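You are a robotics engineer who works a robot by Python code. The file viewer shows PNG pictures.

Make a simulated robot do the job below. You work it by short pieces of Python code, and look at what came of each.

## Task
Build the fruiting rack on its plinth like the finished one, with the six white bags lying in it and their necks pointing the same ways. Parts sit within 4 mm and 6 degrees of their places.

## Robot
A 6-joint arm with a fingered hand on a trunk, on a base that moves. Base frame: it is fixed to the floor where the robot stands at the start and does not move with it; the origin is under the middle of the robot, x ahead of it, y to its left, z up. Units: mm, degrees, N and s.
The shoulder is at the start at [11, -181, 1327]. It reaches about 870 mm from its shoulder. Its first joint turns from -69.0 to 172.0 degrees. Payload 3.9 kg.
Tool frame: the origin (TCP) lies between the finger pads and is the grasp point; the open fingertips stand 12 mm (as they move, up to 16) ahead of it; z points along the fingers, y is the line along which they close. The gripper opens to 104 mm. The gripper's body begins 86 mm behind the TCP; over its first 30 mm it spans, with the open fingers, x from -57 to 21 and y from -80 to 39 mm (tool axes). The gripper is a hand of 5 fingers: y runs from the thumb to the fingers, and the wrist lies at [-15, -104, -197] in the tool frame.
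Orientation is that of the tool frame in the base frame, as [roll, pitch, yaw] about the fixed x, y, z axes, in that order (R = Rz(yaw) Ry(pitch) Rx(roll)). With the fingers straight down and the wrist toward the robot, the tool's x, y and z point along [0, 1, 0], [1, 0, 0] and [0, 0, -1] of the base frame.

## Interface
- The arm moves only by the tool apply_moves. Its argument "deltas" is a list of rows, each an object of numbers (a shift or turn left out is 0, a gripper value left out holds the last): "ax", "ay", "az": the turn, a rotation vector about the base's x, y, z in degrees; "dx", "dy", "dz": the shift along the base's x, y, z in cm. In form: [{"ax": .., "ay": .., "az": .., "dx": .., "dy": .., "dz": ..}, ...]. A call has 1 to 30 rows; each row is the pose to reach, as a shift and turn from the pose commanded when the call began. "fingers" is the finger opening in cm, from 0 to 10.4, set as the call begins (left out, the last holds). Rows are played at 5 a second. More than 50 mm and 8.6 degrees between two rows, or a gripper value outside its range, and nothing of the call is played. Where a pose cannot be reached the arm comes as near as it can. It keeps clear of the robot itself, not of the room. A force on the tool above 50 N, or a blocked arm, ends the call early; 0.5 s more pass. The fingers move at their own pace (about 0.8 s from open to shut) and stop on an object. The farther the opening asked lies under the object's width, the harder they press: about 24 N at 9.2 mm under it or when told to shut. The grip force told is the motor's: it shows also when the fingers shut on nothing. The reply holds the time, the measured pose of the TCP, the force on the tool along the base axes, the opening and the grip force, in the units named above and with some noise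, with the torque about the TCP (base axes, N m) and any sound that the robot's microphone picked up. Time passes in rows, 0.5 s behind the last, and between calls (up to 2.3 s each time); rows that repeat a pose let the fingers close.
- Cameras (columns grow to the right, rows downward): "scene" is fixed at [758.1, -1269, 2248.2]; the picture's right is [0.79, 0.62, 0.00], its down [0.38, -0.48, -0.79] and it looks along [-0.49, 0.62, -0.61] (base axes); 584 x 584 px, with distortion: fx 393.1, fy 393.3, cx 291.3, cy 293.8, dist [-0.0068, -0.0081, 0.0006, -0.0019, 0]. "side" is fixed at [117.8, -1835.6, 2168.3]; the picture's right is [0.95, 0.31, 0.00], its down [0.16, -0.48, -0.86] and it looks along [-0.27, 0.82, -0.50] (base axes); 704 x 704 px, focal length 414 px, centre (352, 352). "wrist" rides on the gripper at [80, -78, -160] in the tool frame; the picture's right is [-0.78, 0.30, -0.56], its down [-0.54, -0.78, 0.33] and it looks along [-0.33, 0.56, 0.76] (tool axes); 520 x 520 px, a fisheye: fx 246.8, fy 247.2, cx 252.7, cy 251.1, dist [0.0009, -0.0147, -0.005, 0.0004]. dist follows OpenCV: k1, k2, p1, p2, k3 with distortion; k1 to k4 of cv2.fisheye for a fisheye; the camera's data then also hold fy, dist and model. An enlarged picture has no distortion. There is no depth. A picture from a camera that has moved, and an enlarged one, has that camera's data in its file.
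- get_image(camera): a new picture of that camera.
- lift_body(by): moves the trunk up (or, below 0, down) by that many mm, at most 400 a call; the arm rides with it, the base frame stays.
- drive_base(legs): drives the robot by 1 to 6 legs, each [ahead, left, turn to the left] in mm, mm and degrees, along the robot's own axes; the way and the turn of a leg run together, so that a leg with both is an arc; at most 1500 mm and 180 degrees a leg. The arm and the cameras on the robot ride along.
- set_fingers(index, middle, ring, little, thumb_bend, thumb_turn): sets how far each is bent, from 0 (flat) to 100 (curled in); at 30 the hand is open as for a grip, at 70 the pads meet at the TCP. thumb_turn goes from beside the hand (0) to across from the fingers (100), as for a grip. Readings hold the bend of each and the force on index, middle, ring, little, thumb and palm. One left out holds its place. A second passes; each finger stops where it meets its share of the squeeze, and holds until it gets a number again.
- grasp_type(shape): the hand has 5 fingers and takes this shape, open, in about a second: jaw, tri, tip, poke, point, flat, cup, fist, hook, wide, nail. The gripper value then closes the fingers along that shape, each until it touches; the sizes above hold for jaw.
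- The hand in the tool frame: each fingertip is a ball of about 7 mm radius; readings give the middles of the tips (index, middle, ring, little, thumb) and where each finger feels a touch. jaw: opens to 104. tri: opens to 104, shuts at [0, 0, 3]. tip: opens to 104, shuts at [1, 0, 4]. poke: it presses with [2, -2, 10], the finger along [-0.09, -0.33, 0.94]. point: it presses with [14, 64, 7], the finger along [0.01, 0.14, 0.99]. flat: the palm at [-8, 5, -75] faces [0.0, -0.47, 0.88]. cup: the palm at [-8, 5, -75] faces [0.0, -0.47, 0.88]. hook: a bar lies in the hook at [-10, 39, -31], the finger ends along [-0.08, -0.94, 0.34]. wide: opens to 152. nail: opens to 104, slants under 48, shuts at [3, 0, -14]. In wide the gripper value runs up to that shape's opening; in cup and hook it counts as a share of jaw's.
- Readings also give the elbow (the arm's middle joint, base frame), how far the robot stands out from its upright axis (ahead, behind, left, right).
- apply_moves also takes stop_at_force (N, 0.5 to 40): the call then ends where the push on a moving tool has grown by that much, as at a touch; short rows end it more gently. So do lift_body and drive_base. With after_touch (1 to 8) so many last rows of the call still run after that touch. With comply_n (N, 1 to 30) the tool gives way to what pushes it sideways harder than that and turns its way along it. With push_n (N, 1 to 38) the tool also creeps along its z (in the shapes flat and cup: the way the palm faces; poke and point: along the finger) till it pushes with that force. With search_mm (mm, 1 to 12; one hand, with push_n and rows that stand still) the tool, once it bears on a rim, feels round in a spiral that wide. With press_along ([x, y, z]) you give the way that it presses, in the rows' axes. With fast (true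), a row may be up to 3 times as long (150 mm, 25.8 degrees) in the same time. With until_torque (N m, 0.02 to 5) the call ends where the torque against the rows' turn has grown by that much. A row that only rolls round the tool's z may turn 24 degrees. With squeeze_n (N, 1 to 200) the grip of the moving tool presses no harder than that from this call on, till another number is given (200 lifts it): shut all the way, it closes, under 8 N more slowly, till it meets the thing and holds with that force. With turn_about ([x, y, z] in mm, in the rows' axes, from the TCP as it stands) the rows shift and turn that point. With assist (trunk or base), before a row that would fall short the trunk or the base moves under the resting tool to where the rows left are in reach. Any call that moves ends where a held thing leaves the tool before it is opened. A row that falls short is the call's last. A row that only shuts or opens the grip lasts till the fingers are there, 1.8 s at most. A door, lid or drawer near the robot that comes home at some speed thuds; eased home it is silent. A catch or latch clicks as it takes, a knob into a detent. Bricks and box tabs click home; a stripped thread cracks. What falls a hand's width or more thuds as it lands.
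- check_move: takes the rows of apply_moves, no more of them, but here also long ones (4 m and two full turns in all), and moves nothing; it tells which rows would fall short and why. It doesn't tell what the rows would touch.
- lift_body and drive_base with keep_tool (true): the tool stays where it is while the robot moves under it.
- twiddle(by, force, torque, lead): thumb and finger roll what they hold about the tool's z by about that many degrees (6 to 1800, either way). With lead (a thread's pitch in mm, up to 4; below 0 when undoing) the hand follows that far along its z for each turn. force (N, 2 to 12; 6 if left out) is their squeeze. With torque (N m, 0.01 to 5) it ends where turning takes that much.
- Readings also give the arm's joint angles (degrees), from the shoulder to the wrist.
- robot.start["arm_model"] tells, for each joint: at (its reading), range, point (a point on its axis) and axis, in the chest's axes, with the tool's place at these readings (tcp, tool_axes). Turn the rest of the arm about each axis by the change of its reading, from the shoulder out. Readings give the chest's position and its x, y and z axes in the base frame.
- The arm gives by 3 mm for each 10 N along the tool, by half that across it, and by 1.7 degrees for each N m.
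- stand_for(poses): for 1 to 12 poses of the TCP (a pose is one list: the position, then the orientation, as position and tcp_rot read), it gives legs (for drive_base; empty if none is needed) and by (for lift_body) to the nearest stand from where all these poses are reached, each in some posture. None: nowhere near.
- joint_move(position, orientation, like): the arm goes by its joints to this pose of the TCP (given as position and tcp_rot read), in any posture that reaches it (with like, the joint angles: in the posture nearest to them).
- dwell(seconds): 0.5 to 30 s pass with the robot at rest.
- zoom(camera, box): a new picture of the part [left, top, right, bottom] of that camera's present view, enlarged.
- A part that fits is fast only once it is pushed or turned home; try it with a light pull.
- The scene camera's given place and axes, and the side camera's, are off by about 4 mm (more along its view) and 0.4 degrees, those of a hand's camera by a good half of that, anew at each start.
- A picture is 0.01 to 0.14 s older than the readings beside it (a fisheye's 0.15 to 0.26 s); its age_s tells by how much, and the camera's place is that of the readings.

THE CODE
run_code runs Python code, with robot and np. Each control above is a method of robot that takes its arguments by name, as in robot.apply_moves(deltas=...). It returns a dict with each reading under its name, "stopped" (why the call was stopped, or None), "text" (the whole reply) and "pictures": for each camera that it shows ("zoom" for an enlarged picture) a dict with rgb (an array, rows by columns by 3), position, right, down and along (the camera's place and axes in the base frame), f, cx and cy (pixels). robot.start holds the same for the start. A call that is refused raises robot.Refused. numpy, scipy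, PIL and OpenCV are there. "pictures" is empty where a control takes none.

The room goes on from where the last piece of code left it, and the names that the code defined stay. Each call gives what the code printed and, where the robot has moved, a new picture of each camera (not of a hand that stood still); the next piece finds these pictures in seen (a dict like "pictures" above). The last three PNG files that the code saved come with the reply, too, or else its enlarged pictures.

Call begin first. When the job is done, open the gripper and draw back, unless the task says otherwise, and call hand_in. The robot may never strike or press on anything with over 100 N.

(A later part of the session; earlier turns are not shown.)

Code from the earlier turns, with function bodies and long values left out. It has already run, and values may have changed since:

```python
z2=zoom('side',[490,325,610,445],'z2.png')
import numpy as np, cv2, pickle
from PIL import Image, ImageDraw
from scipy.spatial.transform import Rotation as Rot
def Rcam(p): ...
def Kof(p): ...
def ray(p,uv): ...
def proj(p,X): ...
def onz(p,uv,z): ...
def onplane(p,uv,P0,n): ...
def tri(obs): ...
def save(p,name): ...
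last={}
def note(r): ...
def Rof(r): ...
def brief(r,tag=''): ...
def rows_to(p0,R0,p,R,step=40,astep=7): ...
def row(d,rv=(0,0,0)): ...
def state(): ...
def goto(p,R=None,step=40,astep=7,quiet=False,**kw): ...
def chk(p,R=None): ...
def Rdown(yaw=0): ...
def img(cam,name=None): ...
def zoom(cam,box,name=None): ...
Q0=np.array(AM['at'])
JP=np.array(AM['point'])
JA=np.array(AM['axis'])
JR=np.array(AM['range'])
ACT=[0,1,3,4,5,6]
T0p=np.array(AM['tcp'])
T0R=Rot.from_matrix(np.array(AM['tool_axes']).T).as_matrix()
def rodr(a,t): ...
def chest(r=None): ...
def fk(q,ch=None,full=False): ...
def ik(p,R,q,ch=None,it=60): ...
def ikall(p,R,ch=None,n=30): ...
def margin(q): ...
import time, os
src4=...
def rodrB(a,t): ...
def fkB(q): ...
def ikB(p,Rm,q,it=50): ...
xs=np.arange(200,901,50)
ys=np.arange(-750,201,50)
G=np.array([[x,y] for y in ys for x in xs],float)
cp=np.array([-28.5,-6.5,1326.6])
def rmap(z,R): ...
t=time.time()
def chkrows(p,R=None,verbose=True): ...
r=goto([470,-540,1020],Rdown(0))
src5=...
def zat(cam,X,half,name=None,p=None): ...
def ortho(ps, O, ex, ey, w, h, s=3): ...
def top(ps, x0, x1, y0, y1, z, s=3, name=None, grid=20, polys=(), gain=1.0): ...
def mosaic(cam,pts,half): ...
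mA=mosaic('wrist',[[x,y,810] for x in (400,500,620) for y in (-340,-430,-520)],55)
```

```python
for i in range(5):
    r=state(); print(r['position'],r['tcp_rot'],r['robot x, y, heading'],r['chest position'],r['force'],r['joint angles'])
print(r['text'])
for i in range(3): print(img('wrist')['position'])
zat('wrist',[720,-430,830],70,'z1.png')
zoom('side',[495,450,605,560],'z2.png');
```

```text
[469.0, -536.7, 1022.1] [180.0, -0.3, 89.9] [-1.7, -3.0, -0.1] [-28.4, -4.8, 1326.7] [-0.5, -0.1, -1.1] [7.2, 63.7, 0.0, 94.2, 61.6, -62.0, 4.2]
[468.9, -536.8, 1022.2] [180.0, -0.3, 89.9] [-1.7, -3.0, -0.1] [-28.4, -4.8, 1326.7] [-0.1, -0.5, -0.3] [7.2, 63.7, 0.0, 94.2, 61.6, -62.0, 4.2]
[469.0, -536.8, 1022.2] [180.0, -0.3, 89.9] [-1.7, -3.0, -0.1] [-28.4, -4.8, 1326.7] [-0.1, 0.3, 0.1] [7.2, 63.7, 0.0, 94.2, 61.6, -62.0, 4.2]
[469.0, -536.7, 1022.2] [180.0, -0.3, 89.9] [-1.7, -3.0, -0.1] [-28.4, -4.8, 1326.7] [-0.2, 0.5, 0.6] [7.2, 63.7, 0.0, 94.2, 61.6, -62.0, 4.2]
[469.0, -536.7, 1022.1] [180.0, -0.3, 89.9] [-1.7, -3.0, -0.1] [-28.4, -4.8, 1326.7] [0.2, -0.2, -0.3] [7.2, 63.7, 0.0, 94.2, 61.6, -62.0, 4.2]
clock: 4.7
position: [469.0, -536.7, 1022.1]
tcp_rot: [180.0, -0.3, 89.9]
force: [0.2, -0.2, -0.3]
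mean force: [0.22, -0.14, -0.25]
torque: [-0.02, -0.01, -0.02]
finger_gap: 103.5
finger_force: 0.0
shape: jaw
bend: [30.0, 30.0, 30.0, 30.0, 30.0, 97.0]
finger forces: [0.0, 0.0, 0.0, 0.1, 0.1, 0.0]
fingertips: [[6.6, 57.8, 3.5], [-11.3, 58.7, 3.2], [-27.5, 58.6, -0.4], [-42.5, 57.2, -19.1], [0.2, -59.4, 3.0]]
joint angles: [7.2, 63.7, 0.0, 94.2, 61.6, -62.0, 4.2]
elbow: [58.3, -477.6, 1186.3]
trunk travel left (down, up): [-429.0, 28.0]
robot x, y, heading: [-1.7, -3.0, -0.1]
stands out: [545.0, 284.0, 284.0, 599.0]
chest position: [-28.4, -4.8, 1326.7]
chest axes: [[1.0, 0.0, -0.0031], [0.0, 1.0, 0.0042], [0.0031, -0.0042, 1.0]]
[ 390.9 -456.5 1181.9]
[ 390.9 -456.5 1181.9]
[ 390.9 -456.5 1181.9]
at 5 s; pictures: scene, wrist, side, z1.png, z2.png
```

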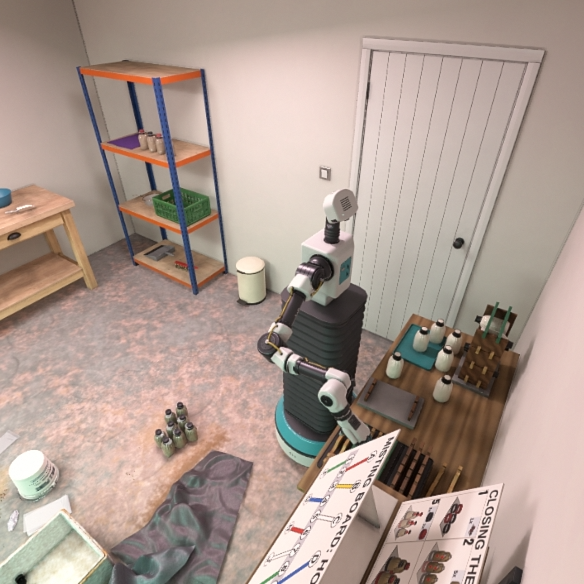

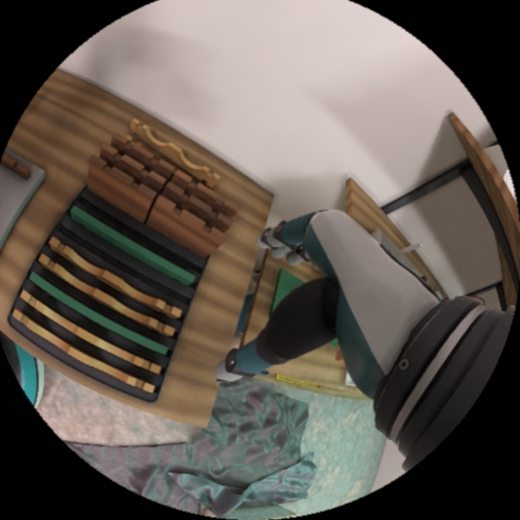

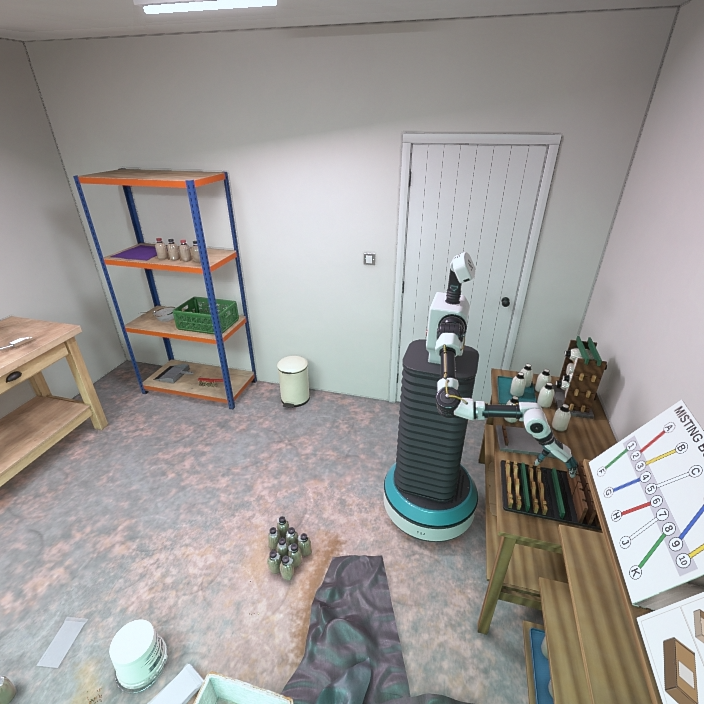

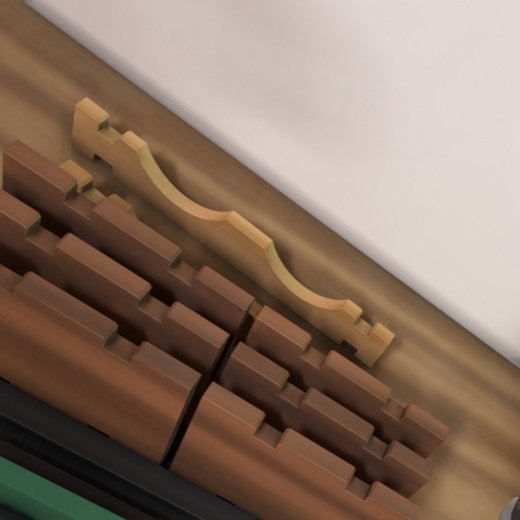

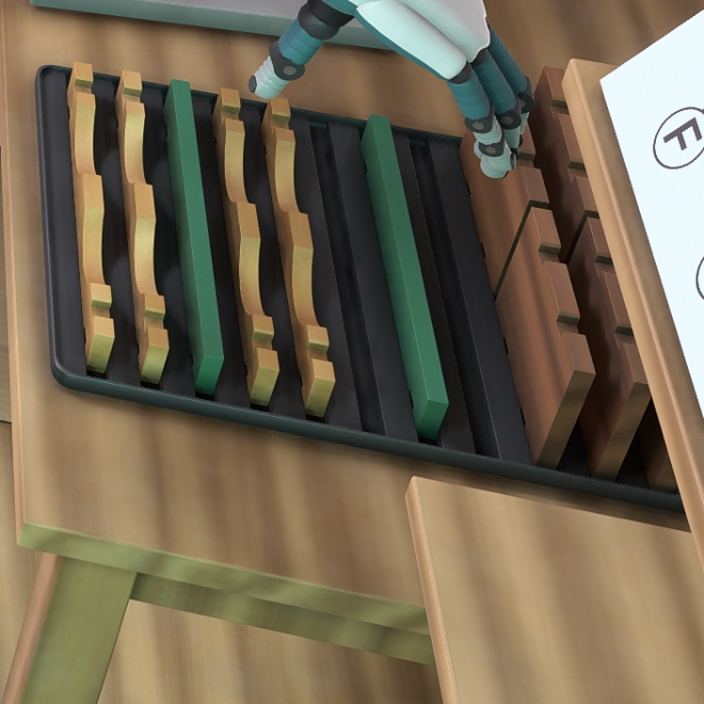

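```python
mA2=mosaic('wrist',[[x,y,860] for x in (600,700,800) for y in (-350,-480)],45)
chkrows([650,-450,1030],Rdown(0))
r=goto([650,-450,1030],Rdown(0)); print(r['joint angles'])
state()
mB=mosaic('wrist',[[x,y,830] for x in (600,700,800) for y in (-340,-420,-500)],45)
top(mB,540,860,-580,-260,870,3,'z1.png')
zat('wrist',[720,-430,830],90,'z2.png');
```

```text
every row is in reach
 pos [ 651.9 -450.2 1029.8] rot [-179.9    0.2   90.1] F [0.2 0.2 0.3] T [-0.02, -0.01, -0.01] gap 103.5 ff 0.0 stop: None
[54.8, 23.8, 0.0, 51.1, 23.5, -71.8, -15.8]
at 7 s; pictures: scene, wrist, side, z1.png, z2.png
```

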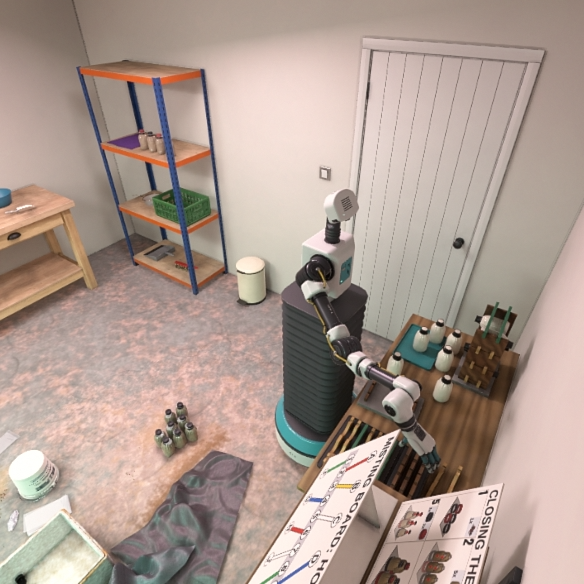

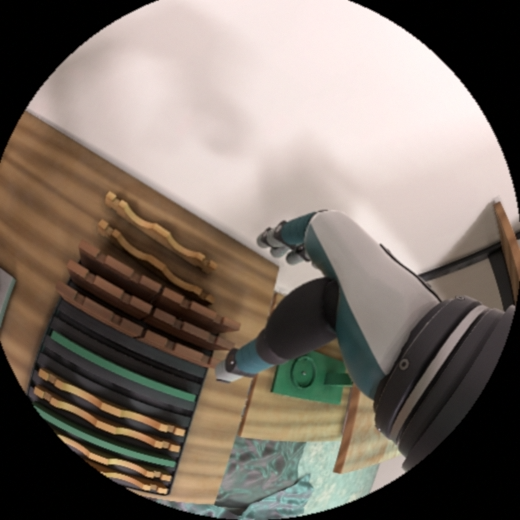

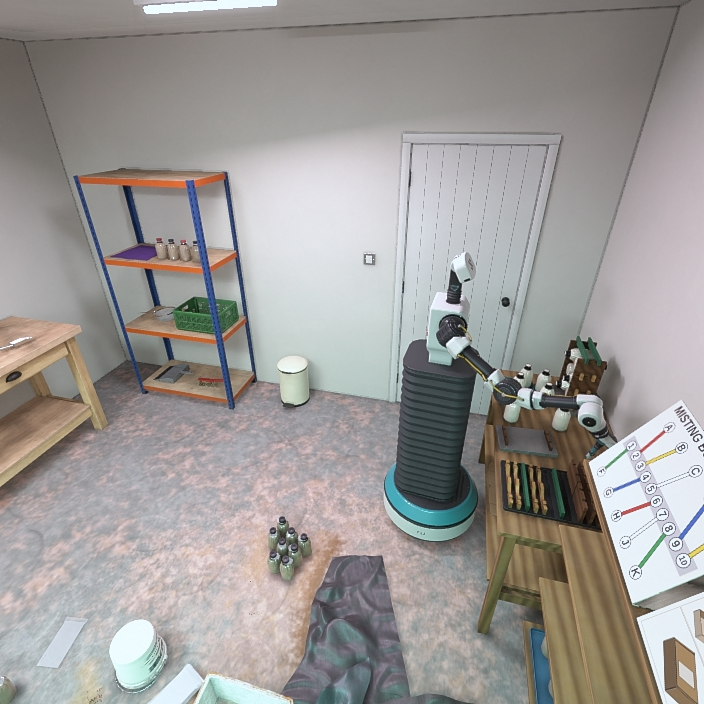

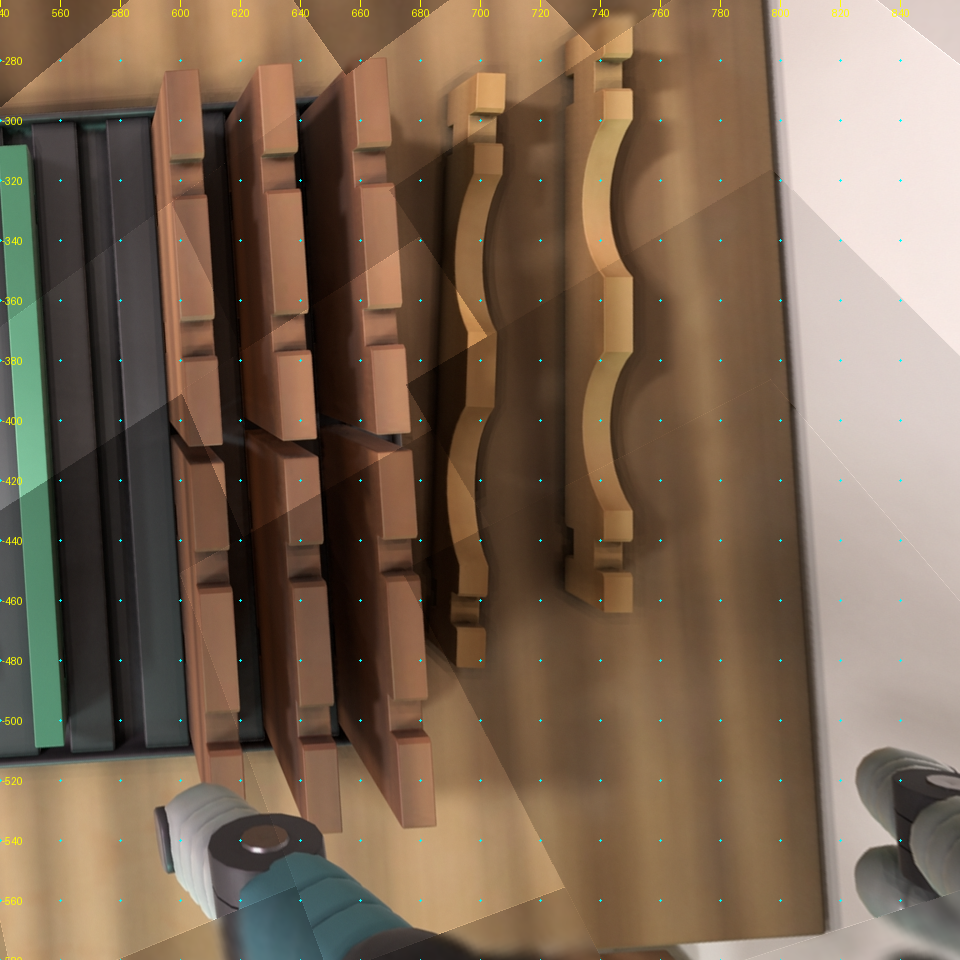

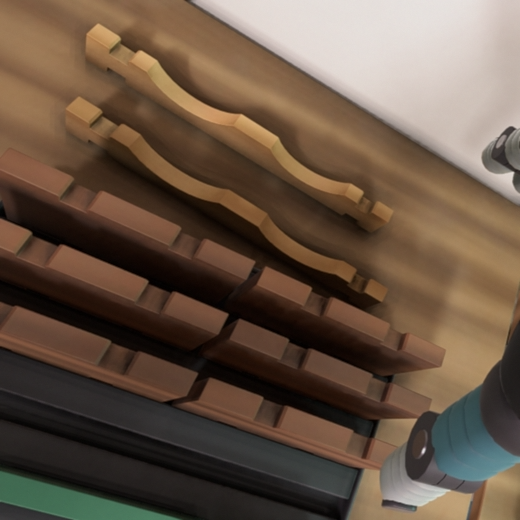

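```python
chkrows([600,-200,1080],Rdown(45))
r=goto([600,-200,1080],Rdown(45)); print(r['joint angles'])
state()
mC=mosaic('wrist',[[x,y,815] for x in (350,450,545) for y in (-180,-100)],45)
top(mC,300,600,-250,-20,822,3.5,'z1.png')
zm1=zat('wrist',[690,260,960],75,'z2.png');
```

```text
every row is in reach
 pos [ 598.  -199.8 1080.1] rot [180.    0.3 135.3] F [-0.2 -0.1  0.3] T [-0.01, 0.0, 0.01] gap 103.5 ff 0.1 stop: None
[46.3, 6.6, 0.0, 85.5, 32.1, -102.4, -33.7]
at 10 s; pictures: scene, wrist, side, z1.png, z2.png
```

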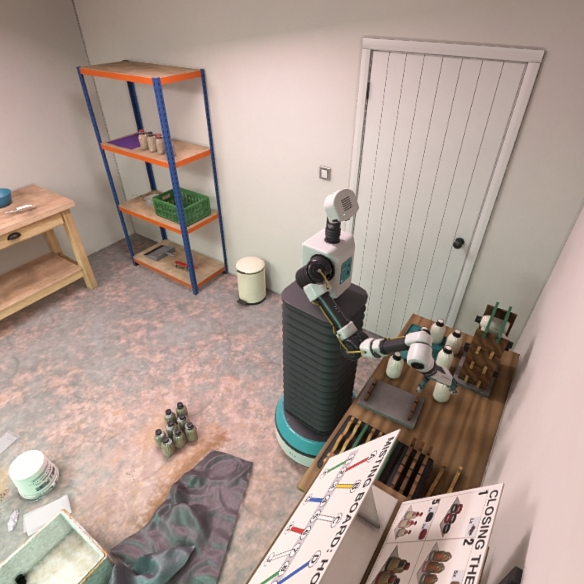

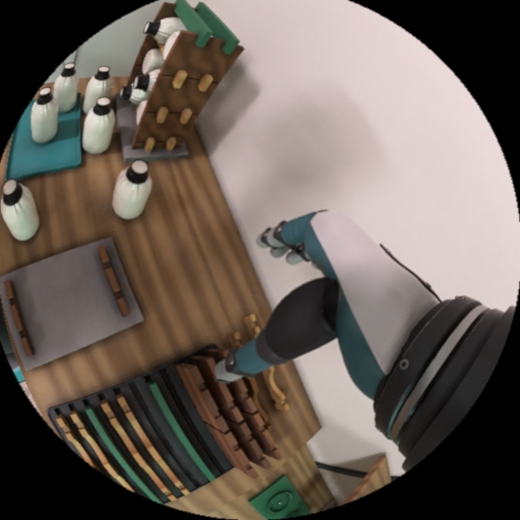

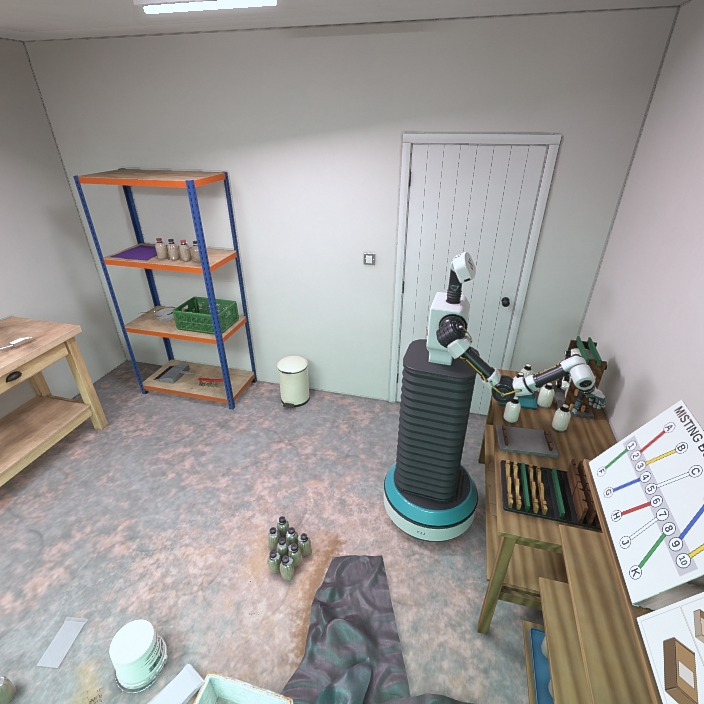

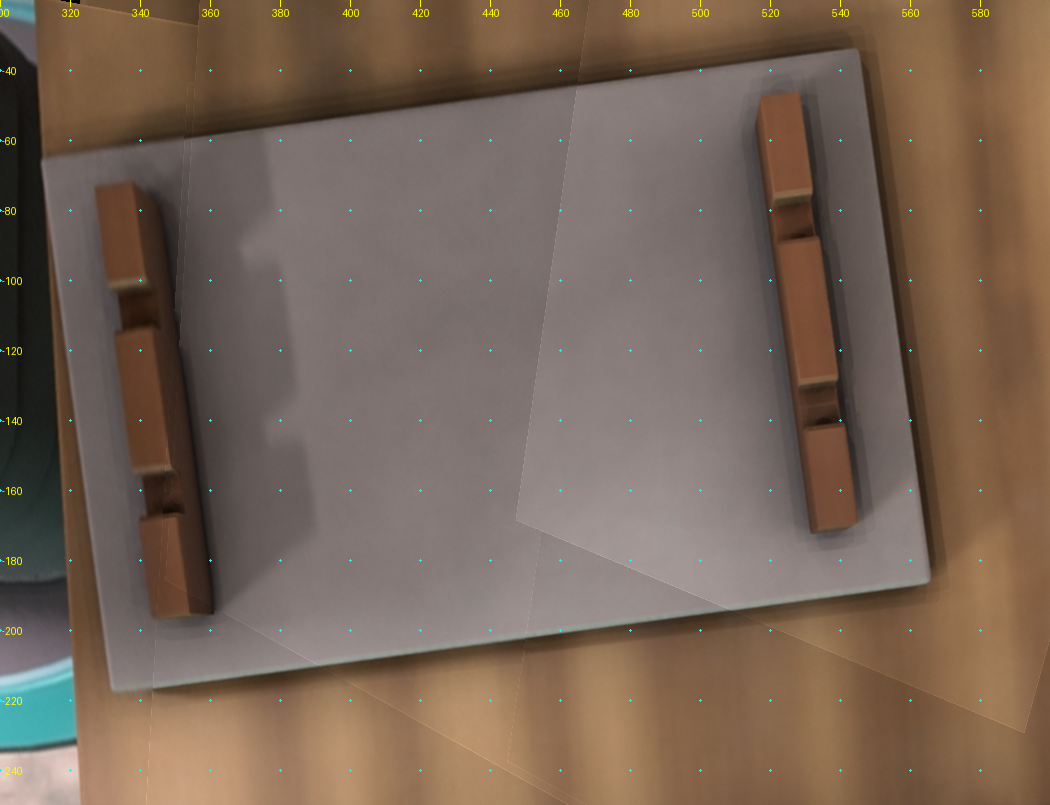

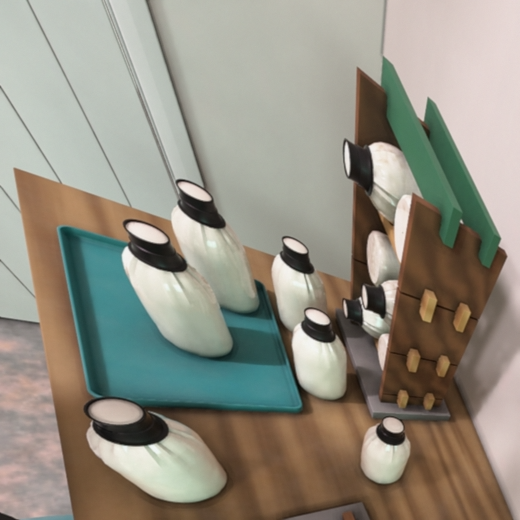

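```python
views={'A':mA,'A2':mA2,'B':mB,'C':mC}
chkrows([640,20,1200],Rdown(45))
r=goto([640,20,1200],Rdown(45)); print(r['joint angles'],r['elbow'])
state()
mD=mosaic('wrist',[[680,y,z] for y in (200,330) for z in (860,980,1100)]+[[350,-130,820],[540,-110,820]],40)
views['D']=mD
def virt(ps,target,f,W=900,H=900,name=None,up=(0,0,1)):
    # re-aim the pictures of one place as a plain camera that looks at target
    o=np.array(ps[0]['position'],float);a=np.array(target,float)-o;D=np.linalg.norm(a);a/=D
    rt=np.cross(a,up);rt/=np.linalg.norm(rt);dn=np.cross(a,rt)
    s=f/D
    O=np.array(target,float)-rt*W/2/s-dn*H/2/s
    im=ortho(ps,O,rt,dn,W/s+1e-6,H/s+1e-6,s)
    p=dict(rgb=im,position=o,right=rt,down=dn,along=a,f=f,cx=W/2,cy=H/2)
    if name: save(p,name)
    return p
vD=virt(mD,[680,270,960],850,name='z1.png')
```

```text
every row is in reach
 pos [ 640.6   21.  1199.5] rot [-179.9    0.2  134.7] F [ 1.2 -0.9  0. ] T [0.03, -0.01, 0.01] gap 103.5 ff 0.1 stop: None
[67.5, -20.5, 0.0, 63.3, 8.5, -98.5, -24.3] [307.5, -66.1, 1235.4]
at 13 s; pictures: scene, wrist, side, z1.png
```

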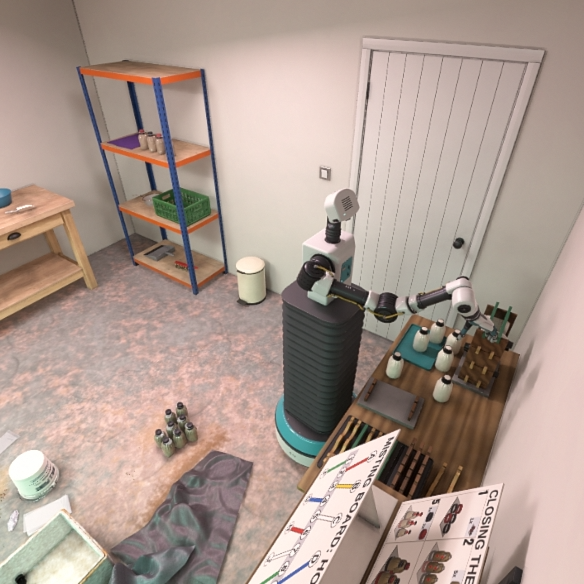

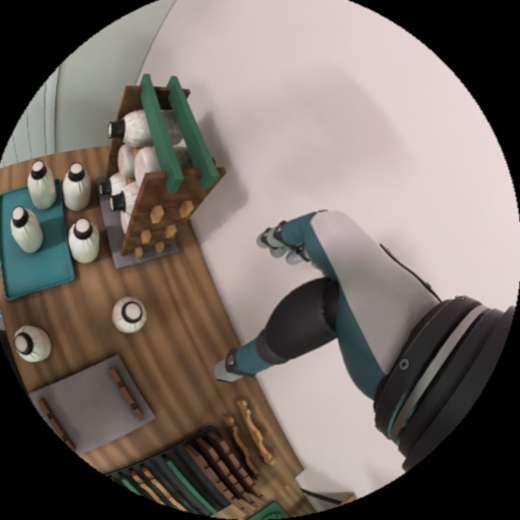

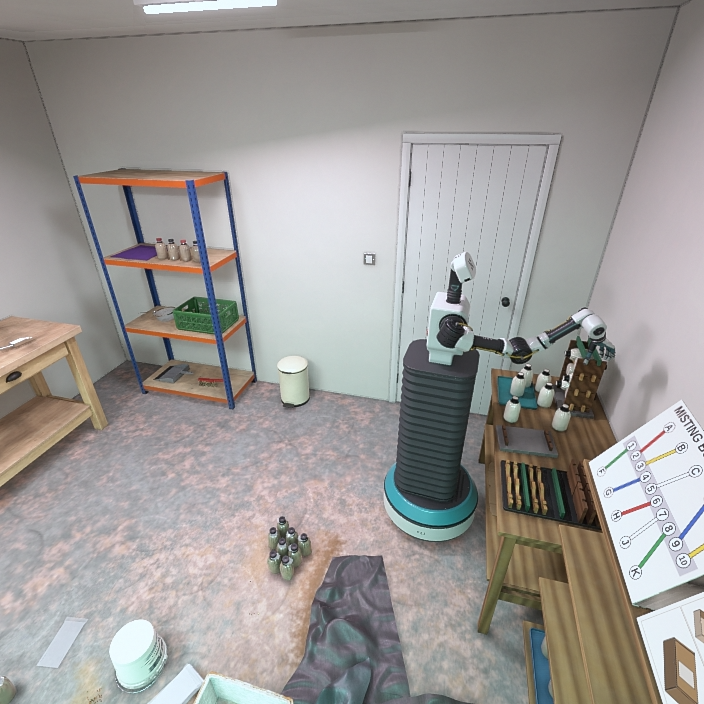

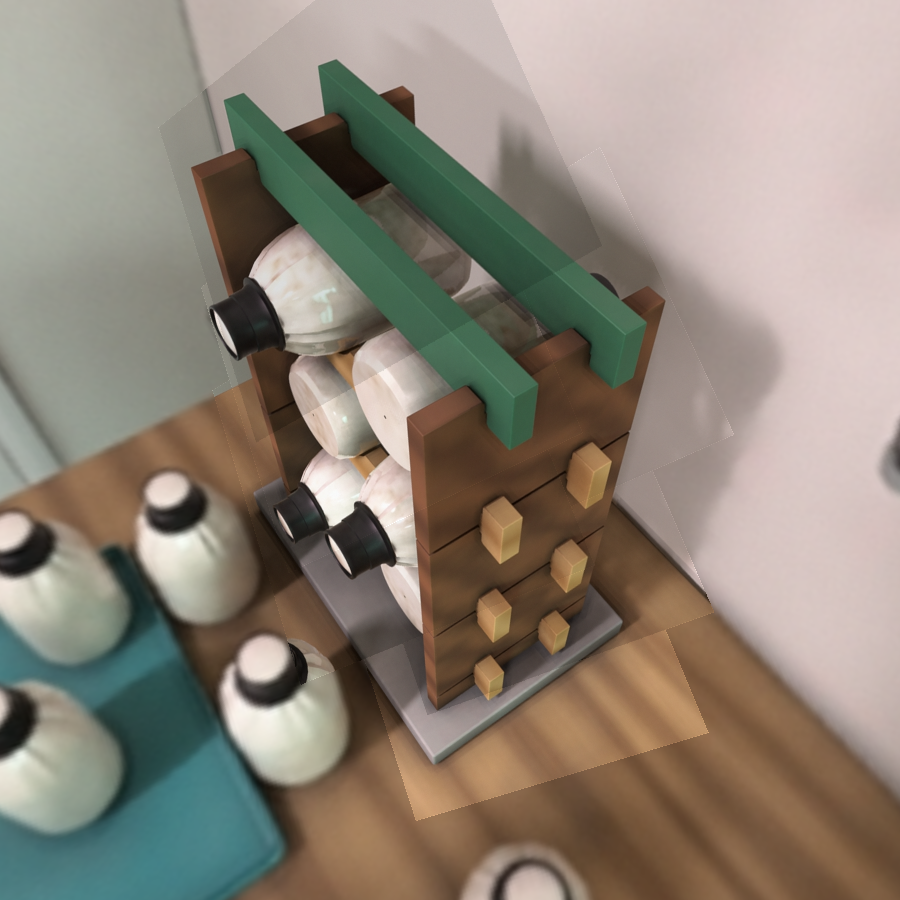

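```python
pickle.dump(views,open('views.pkl','wb'))
def side_by(ims,name):
    W=sum(i.size[0] for i in ims);H=max(i.size[1] for i in ims);I=Image.new('RGB',(W,H));x=0
    for i in ims: I.paste(i,(x,0));x+=i.size[0]
    I.save(name)
side_by([top(v,x0,x0+45,-205,-35,826,5.5,gain=1.5) for x0 in (320,510) for v in (mC,mD)],'z1.png')
M={'wall top L front':((516,195),(414,433)),'wall top R front':((686,213),(664,300)),'far wall L back':((473,86),(192,167)),'far wall R back':((629,103),(405,86)),'plinth R':((609,534),(622,623)),
'green1 near top L':((569,200),(517,396)),'green1 near top R':((582,201),(537,384)),'green1 near bot L':((556,230),(512,449)),'green2 near top R':((656,208),(645,320)),'green1 far top L':((512,65),(224,101)),'green2 far top R':((592,72),(335,60)),
'neck top far':((440,166),(224,333)),'neck mid near':((433,311),(340,552)),'neck bot far':((388,341),(286,520))}
for k,(a,b) in M.items(): print(k,*tri([(z2,a),(vD,b)]))
```

```text
wall top L front [ 624.3  195.3 1104.4] [6.2 6.2]
wall top R front [ 757.   207.6 1100.4] [7.2 7.2]
far wall L back [ 607.8  370.7 1118.7] [5.2 5.2]
far wall R back [ 754.6  436.7 1085.2] [6.5 6.5]
plinth R [776.8 179.1 788.8] [6.3 6.3]
green1 near top L [ 663.8  187.1 1110.4] [5.1 5.1]
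green1 near top R [ 673.9  188.3 1110.3] [5.2 5.2]
green1 near bot L [ 660.2  182.3 1083.3] [4.9 4.9]
green2 near top R [ 731.6  194.5 1109.8] [4.8 4.8]
green1 far top L [ 639.5  401.5 1128. ] [6.8 6.8]
green2 far top R [ 722.3  459.2 1100.5] [7.2 7.2]
neck top far [ 591.4  328.9 1054.8] [5.2 5.2]
neck mid near [602.  248.3 949.4] [5.7 5.7]
neck bot far [596.  343.1 853.6] [4.2 4.2]
at 13 s; pictures: z1.png
```

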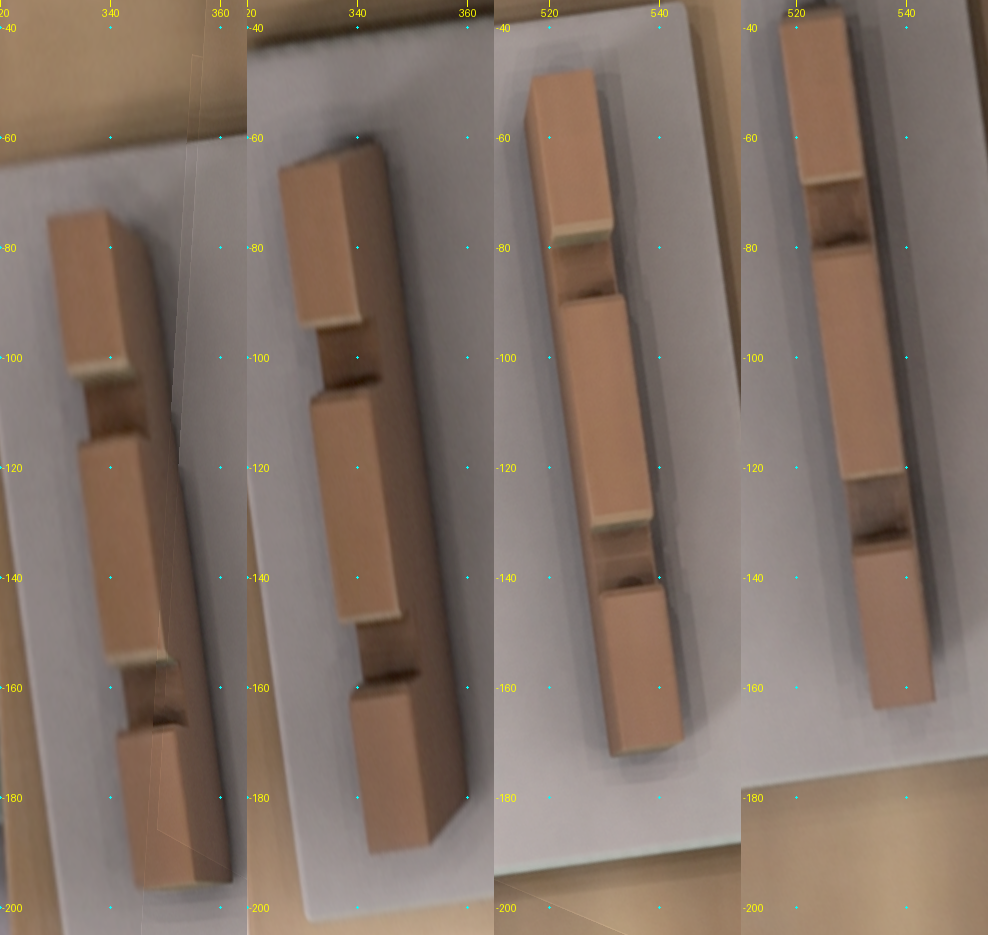

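```python
src6='''
def boxd(P,c,h,yaw):
    Q=(P-np.array(c,float))@Rot.from_euler('z',yaw,degrees=True).as_matrix();d=np.abs(Q)-np.array(h,float)
    return np.linalg.norm(np.maximum(d,0),axis=1)+np.minimum(d.max(1),0)
def cyld(P,x,y,r,top):
    d=np.c_[np.hypot(P[:,0]-x,P[:,1]-y)-r,P[:,2]-top]
    return np.linalg.norm(np.maximum(d,0),axis=1)+np.minimum(d.max(1),0)
def link_pts(q,ch=None):
    p,Rt,pts,ax=fk(q,ch,True)
    w1=pts[4]+61.7*ax[4]   # where the forearm meets the wrist
    segs=[('upper',pts[1],pts[2],60),('fore',pts[2],pts[3],55),('fore',pts[3],w1,50),('wr',w1,pts[4],50),('wr',pts[4],p+Rt@[-15,-80,-160],45),('cam',p+Rt@[80,-78,-160],p+Rt@[40,-90,-180],28)]
    P=[];r=[];n=[]
    for nm,a,b,rr in segs:
        for t in np.linspace(0,1,8): P.append(a+(b-a)*t);r.append(rr);n.append(nm)
    return np.array(P),np.array(r),n
def clear(q,ch=None):
    P,r,n=link_pts(q,ch);best=(1e9,'','')
    for k,f in OBS.items():
        d=f(P)-r;i=d.argmin()
        if d[i]<best[0]: best=(round(float(d[i])),k,n[i])
    return best
def sim(poses,q=None,ch=None,p0=None,R0=None,verbose=True):
    q=np.array(last['joint angles'] if q is None else q,float)
    if p0 is None: p0,R0=fk(q,ch);R0=Rot.from_matrix(R0)
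    ok=True
    for p,R in poses:
        p=np.array(p,float);rv=(R*R0.inv()).as_rotvec();n=int(max(2,np.linalg.norm(p-p0)/20,np.degrees(np.linalg.norm(rv))/4));worst=(1e9,);em=0;mm=999;jm=0
        for i in range(1,n+1):
            q2,e=ik(p0+(p-p0)*i/n,Rot.from_rotvec(rv*i/n)*R0,q,ch);jm=max(jm,np.abs(q2-q).max());q=q2;em=max(em,e);mm=min(mm,margin(q));c=clear(q,ch)
            if c[0]<worst[0]: worst=c
        if verbose: print(p,'err %.1f margin %.0f jump %.0f'%(em,mm,jm),worst,'q',q[ACT])
        if em>1 or worst[0]<10: ok=False
        p0,R0=p,R
    return ok,q
'''
open('h6.py','w').write(src6); exec(src6)
BAGS={'A':(369,27),'B':(399,259),'C':(441,365),'D':(535,341),'E':(540,206),'F':(602,30)}
OBS={'table':lambda P:boxd(P,(580,-80,760),(300,620,22),3.3),'model':lambda P:boxd(P,(683,280,950),(100,130,185),3.3),'wall':lambda P:860-0.058*P[:,1]-P[:,0],
 'traywalls':lambda P:boxd(P,(640,-410,830),(42,130,50),3.3),'shelf':lambda P:boxd(P,(720,-1130,800),(280,420,750),3.3)}
for k,(x,y) in BAGS.items(): OBS['bag'+k]=(lambda P,x=x,y=y:cyld(P,x,y,40,925))
sim([([560,-130,1020],Rdown(45)),([450,-130,960],Rdown(45)),([450,-80,930],Rdown(75)),([500,-200,930],Rdown(10))])
```

```text
[ 560. -130. 1020.] err 0.0 margin 3 jump 4 (173, 'bagA', 'upper') q [ 34.8  -3.   94.2  22.7 -99.7 -34.1]
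[ 450. -130.  960.] err 0.0 margin 14 jump 4 (172, 'bagA', 'fore') q [  13.4   -4.6  115.8   21.3 -100.5  -35.7]
[450. -80. 930.] err 0.0 margin 7 jump 4 (149, 'bagA', 'fore') q [  18.9   -8.2  103.2   29.1 -107.7  -60.6]
[ 500. -200.  930.] err 0.0 margin 9 jump 3 (153, 'bagA', 'fore') q [ 13.5  -1.1 105.9   5.2 -82.6  -9. ]
at 13 s; pictures: none, as the robot has not moved
```

```python
SILLPTS=[[338,-95,812],[346,-160,812],[528,-75,812],[537,-140,812],[440,-125,795]]
goto([560,-130,1020],Rdown(45))
for nm,p,R in [('E',[450,-130,960],Rdown(45)),('F',[450,-80,930],Rdown(75)),('G',[500,-200,930],Rdown(10))]:
    goto(p,R);state();views[nm]=mosaic('wrist',SILLPTS,40)
pickle.dump(views,open('views.pkl','wb'))
side_by([top(views[v],320,365,-205,-45,812,5.5,gain=1.5) for v in 'CDEFG'],'z1.png')
side_by([top(views[v],510,555,-185,-25,812,5.5,gain=1.5) for v in 'CDEFG'],'z2.png')
```

```text
pos [ 559.8 -133.6 1020.2] rot [179.7  -0.3 135.2] F [ 0.6  0.3 -0.2] T [-0.02, -0.03, -0.01] gap 103.5 ff 0.1 stop: None
 pos [ 449.8 -128.5  957.7] rot [-179.8    0.1  135.2] F [-0.8 -0.5  0.1] T [-0.01, -0.04, -0.03] gap 103.5 ff 0.0 stop: None
 pos [449.2 -78.8 931.1] rot [179.9  -0.5 164.8] F [-0.2 -0.2 -0.6] T [0.0, -0.02, 0.01] gap 103.5 ff 0.1 stop: None
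 pos [ 501.2 -201.6  928.1] rot [179.9   0.3 100. ] F [ 0.1 -0.4  0.1] T [-0.01, -0.02, 0.0] gap 103.5 ff 0.0 stop: None
at 23 s; pictures: scene, wrist, side, z1.png, z2.png
```

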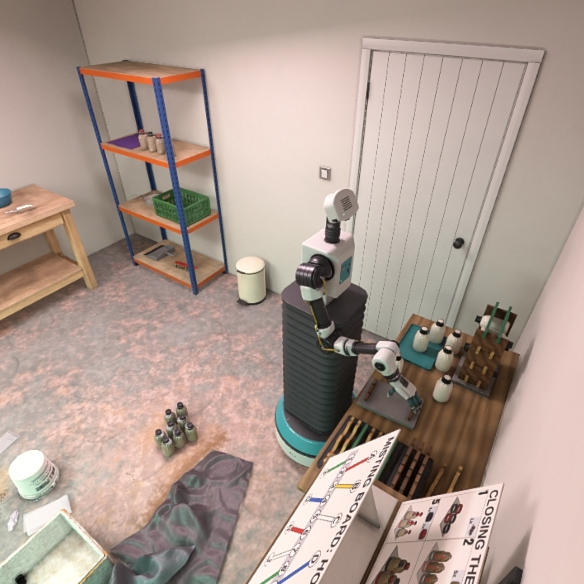

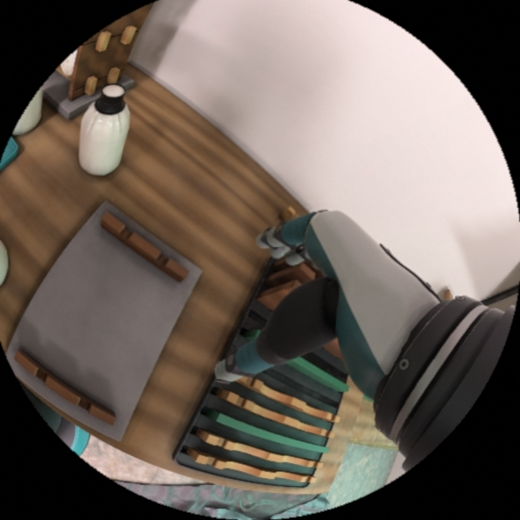

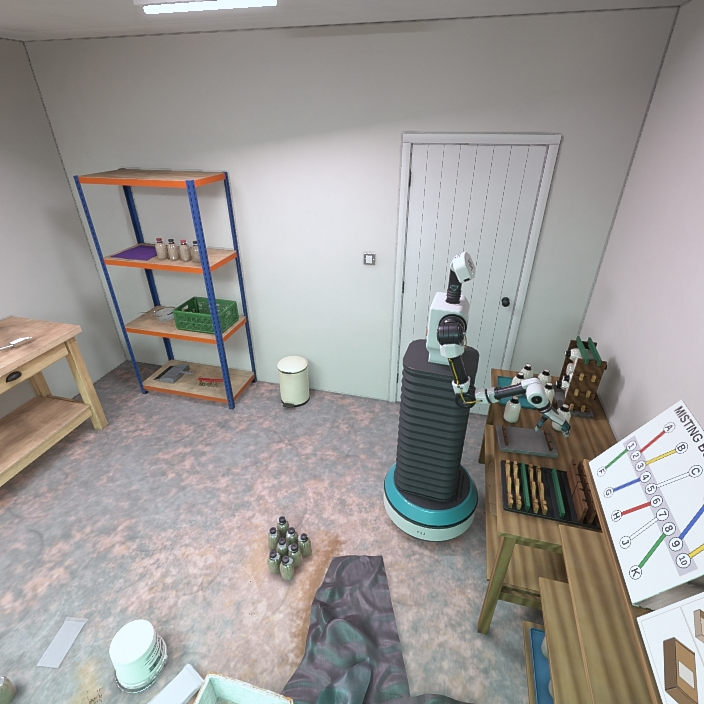

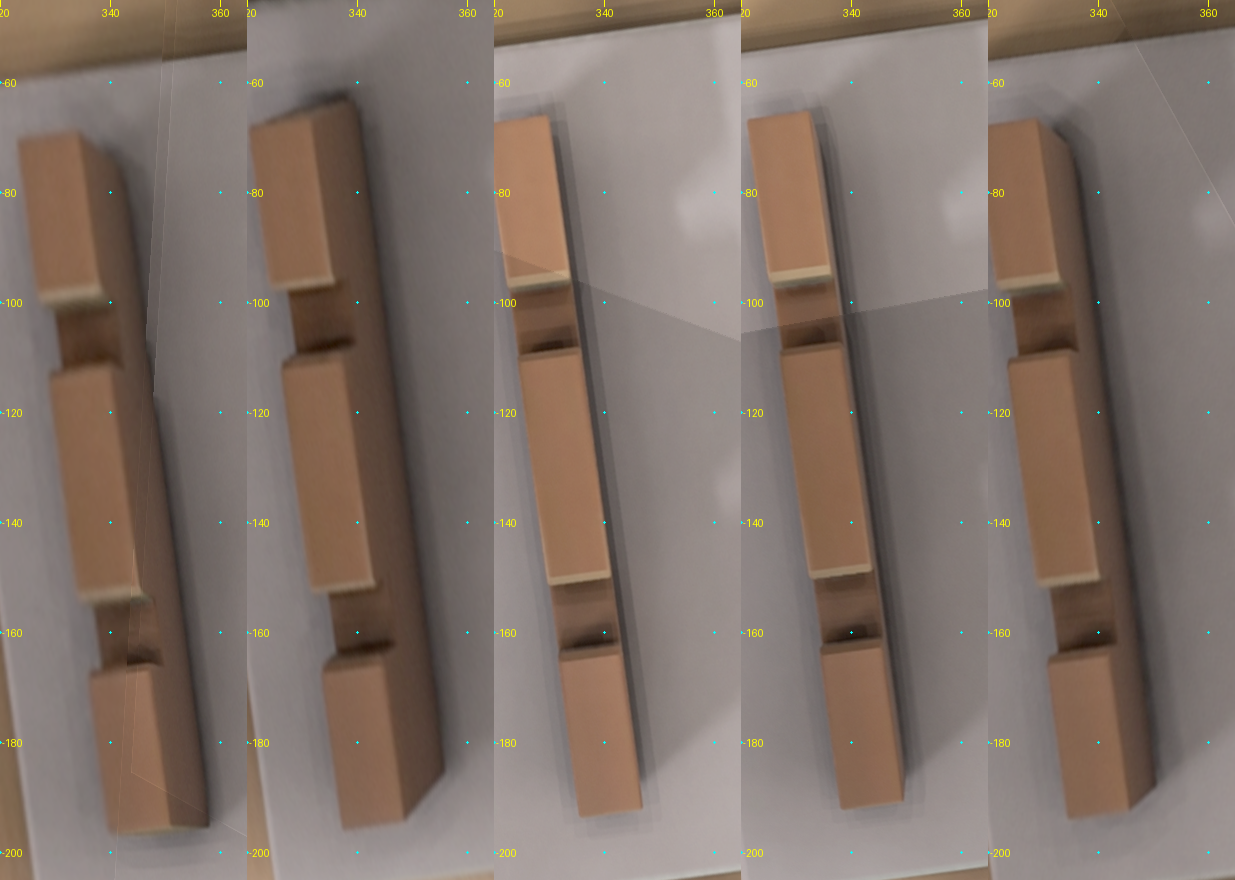

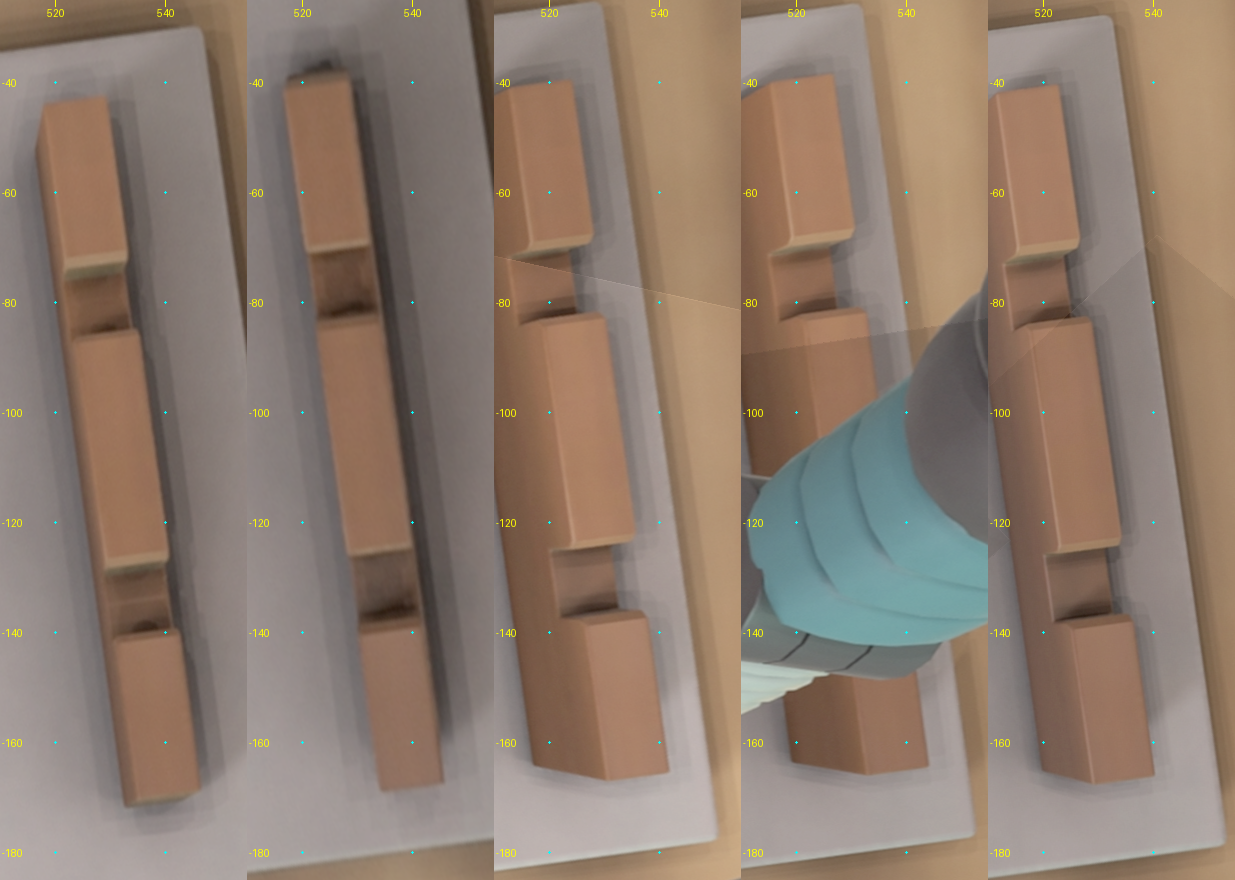

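```python
from scipy.optimize import least_squares
off=dict(zip('CDEFG',[0,247,494,741,988]))
L={'C':{'P1':(19,137),'P2':(80,131),'P3':(110,829),'P4':(170,822)},'D':{'P1':(251,126),'P2':(312,119),'P3':(343,829),'P4':(405,820)},'E':{'P2':(548,115),'P3':(580,816),'P4':(642,808)},'F':{'P1':(749,119),'P2':(810,111),'P3':(842,808),'P4':(904,800)},'G':{'P2':(1037,119),'P3':(1068,818),'P4':(1130,810)}}
Q={'C':{'Q1':(44,104),'Q2':(107,97),'Q3':(137,800),'Q4':(200,791)},'D':{'Q1':(285,90),'Q2':(349,81),'Q3':(381,791),'Q4':(444,783)},'E':{'Q1':(510,88),'Q2':(572,81),'Q3':(607,780),'Q4':(669,772)},'F':{'Q1':(772,82),'Q2':(834,74),'Q3':(867,774),'Q4':(929,766)},'G':{'Q1':(997,93),'Q2':(1058,85),'Q3':(1093,783),'Q4':(1155,775)}}
ob=[]
for D_,x0,y1 in ((L,320,-45),(Q,510,-25)):
    for v in D_:
        for k,(c,r_) in D_[v].items():
            X=np.array([x0+(c-off[v])/5.5,y1-r_/5.5,812]);p=views[v][0];d=Rcam(p)@(X-p['position']);ob.append((v,k,d/np.linalg.norm(d),X))
names=sorted({o[1] for o in ob})
def res(x):
    dR=Rot.from_rotvec(np.radians(x[:3])).as_matrix();out=[]
    for v,k,d,_ in ob:
        p=views[v][0];R=Rcam(p).T;o=p['position']+R@x[3:6];dd=R@dR@d;X=x[6+3*names.index(k):9+3*names.index(k)]
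        out+=list(np.cross(X-o,dd)/0.4)
    return np.r_[out,x[:3]/0.3,x[3:6]/2.5]
x0=np.r_[np.zeros(6),np.concatenate([[o[3] for o in ob if o[1]==k][0] for k in names])]
s=least_squares(res,x0);np.set_printoptions(precision=2)
print(s.x[:6],np.sqrt(np.mean(s.fun[:-6]**2))*0.4);print(dict(zip(names,s.x[6:].reshape(-1,3))))
print(np.sqrt(np.diag(np.linalg.inv(s.jac.T@s.jac)))[:9])
for (v,k,_,_),e in zip(ob,s.fun[:-6].reshape(-1,3)*0.4): print(v,k,e,end='; ')
```

```text
[ 0.79 -0.38  0.28 -1.15  0.22 -0.86] 0.24703959152305208
{'P1': array([316.34, -61.97, 804.83]), 'P2': array([327.37, -60.44, 804.74]), 'P3': array([ 334.23, -190.61,  804.12]), 'P4': array([ 345.66, -189.05,  804.18]), 'Q1': array([514.84, -33.79, 805.17]), 'Q2': array([526.58, -32.15, 804.72]), 'Q3': array([ 533.26, -162.67,  803.67]), 'Q4': array([ 544.85, -161.08,  803.67])}
[0.05 0.06 0.03 1.44 0.92 1.89 0.44 0.4  2.73]
C P1 [ 0.24 -0.21 -0.16]; C P2 [-0.05 -0.46 -0.13]; C P3 [ 0.38 -0.44 -0.14]; C P4 [ 0.2  -0.17 -0.07]; D P1 [-0.07  0.09  0.01]; D P2 [-0.24 -0.05  0.09]; D P3 [-0.11 -0.13  0.09]; D P4 [ 0.06 -0.09  0.02]; E P2 [0.67 0.31 0.05]; E P3 [ 0.32  0.4  -0.09]; E P4 [ 0.33  0.31 -0.05]; F P1 [-0.2   0.15  0.06]; F P2 [-0.17 -0.22 -0.04]; F P3 [-0.25 -0.2   0.05]; F P4 [-0.22 -0.33  0.07]; G P2 [-0.21  0.4   0.16]; G P3 [-0.36  0.38  0.02]; G P4 [-0.37  0.29  0.02]; C Q1 [-0.25 -0.37 -0.16]; C Q2 [-0.34 -0.36 -0.17]; C Q3 [-0.52  0.02 -0.06]; C Q4 [-0.37 -0.07 -0.06]; D Q1 [-0.15  0.32 -0.03]; D Q2 [-0.11  0.31 -0.03]; D Q3 [ 0.16  0.31 -0.1 ]; D Q4 [ 0.11  0.33 -0.11]; E Q1 [0.52 0.2  0.36]; E Q2 [0.41 0.13 0.29]; E Q3 [0.58 0.06 0.36]; E Q4 [0.55 0.1  0.35]; F Q1 [-0.25 -0.05 -0.16]; F Q2 [-0.2  -0.05 -0.14]; F Q3 [ 0.    0.02 -0.  ]; F Q4 [-0.02  0.13 -0.03]; G Q1 [ 0.08 -0.1  -0.01]; G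 Q2 [ 0.19 -0.03  0.07]; G Q3 [-0.3  -0.42 -0.09]; G Q4 [-0.32 -0.49 -0.11];
at 23 s; pictures: none, as the robot has not moved
```

```python
CAL=s.x[:6].copy()
src7='''
def cor(p,cal=None):
    if isinstance(p,list): return [cor(q,cal) for q in p]
    cal=CAL if cal is None else cal
    R=Rcam(p).T;q=dict(p);q['position']=np.array(p['position'])+R@cal[3:6];R=R@Rot.from_rotvec(np.radians(cal[:3])).as_matrix()
    q['right'],q['down'],q['along']=R.T;return q
def elev(ps,C,yaw,u0,u1,z0,z1,s=4,name=None,gain=1.3,grid=10,polys=()):
    # upright plane through C (x,y), u along yaw
    e=np.array([np.cos(np.radians(yaw)),np.sin(np.radians(yaw)),0])
    im=ortho(ps,np.array([C[0],C[1],z1])+e*u0,e,[0,0,-1],u1-u0,z1-z0,s);im=(255*(im/255.)**(1/gain)).astype(np.uint8)
    I=Image.fromarray(im);d=ImageDraw.Draw(I)
    if grid:
        for x in range(int(np.ceil(u0/grid)*grid),int(u1),grid):
            d.text(((x-u0)*s-8,2),str(x),fill=(255,255,0))
            for y in range(int(np.ceil(z0/grid)*grid),int(z1),grid): d.ellipse([(x-u0)*s-1,(z1-y)*s-1,(x-u0)*s+1,(z1-y)*s+1],fill=(0,255,255))
        for y in range(int(np.ceil(z0/grid)*grid),int(z1),grid): d.text((2,(z1-y)*s-5),str(y),fill=(255,255,0))
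    for P in polys: d.line([((a[0]-u0)*s,(z1-a[1])*s) for a in P],fill=(255,0,0))
    if name: I.save(name)
    return I
def stack(ims,name):
    W=max(i.size[0] for i in ims);H=sum(i.size[1] for i in ims);I=Image.new('RGB',(W,H));y=0
    for i in ims: I.paste(i,(0,y));y+=i.size[1]
    I.save(name)
'''
open('h7.py','w').write(src7); exec(src7)
views['G2']=mosaic('wrist',[[730,-300,800],[730,-420,800],[600,-340,830],[420,-330,800],[350,-330,800]],40)
side_by([top(cor(views[v]),690,820,-530,-240,800,3.5,gain=1.3) for v in ('B','A2')],'z1.png')
side_by([top(cor(views[v]),590,700,-570,-260,865,3.5,gain=1.3) for v in ('B','A2')],'z2.png')
```

```text
at 23 s; pictures: z1.png, z2.png
```

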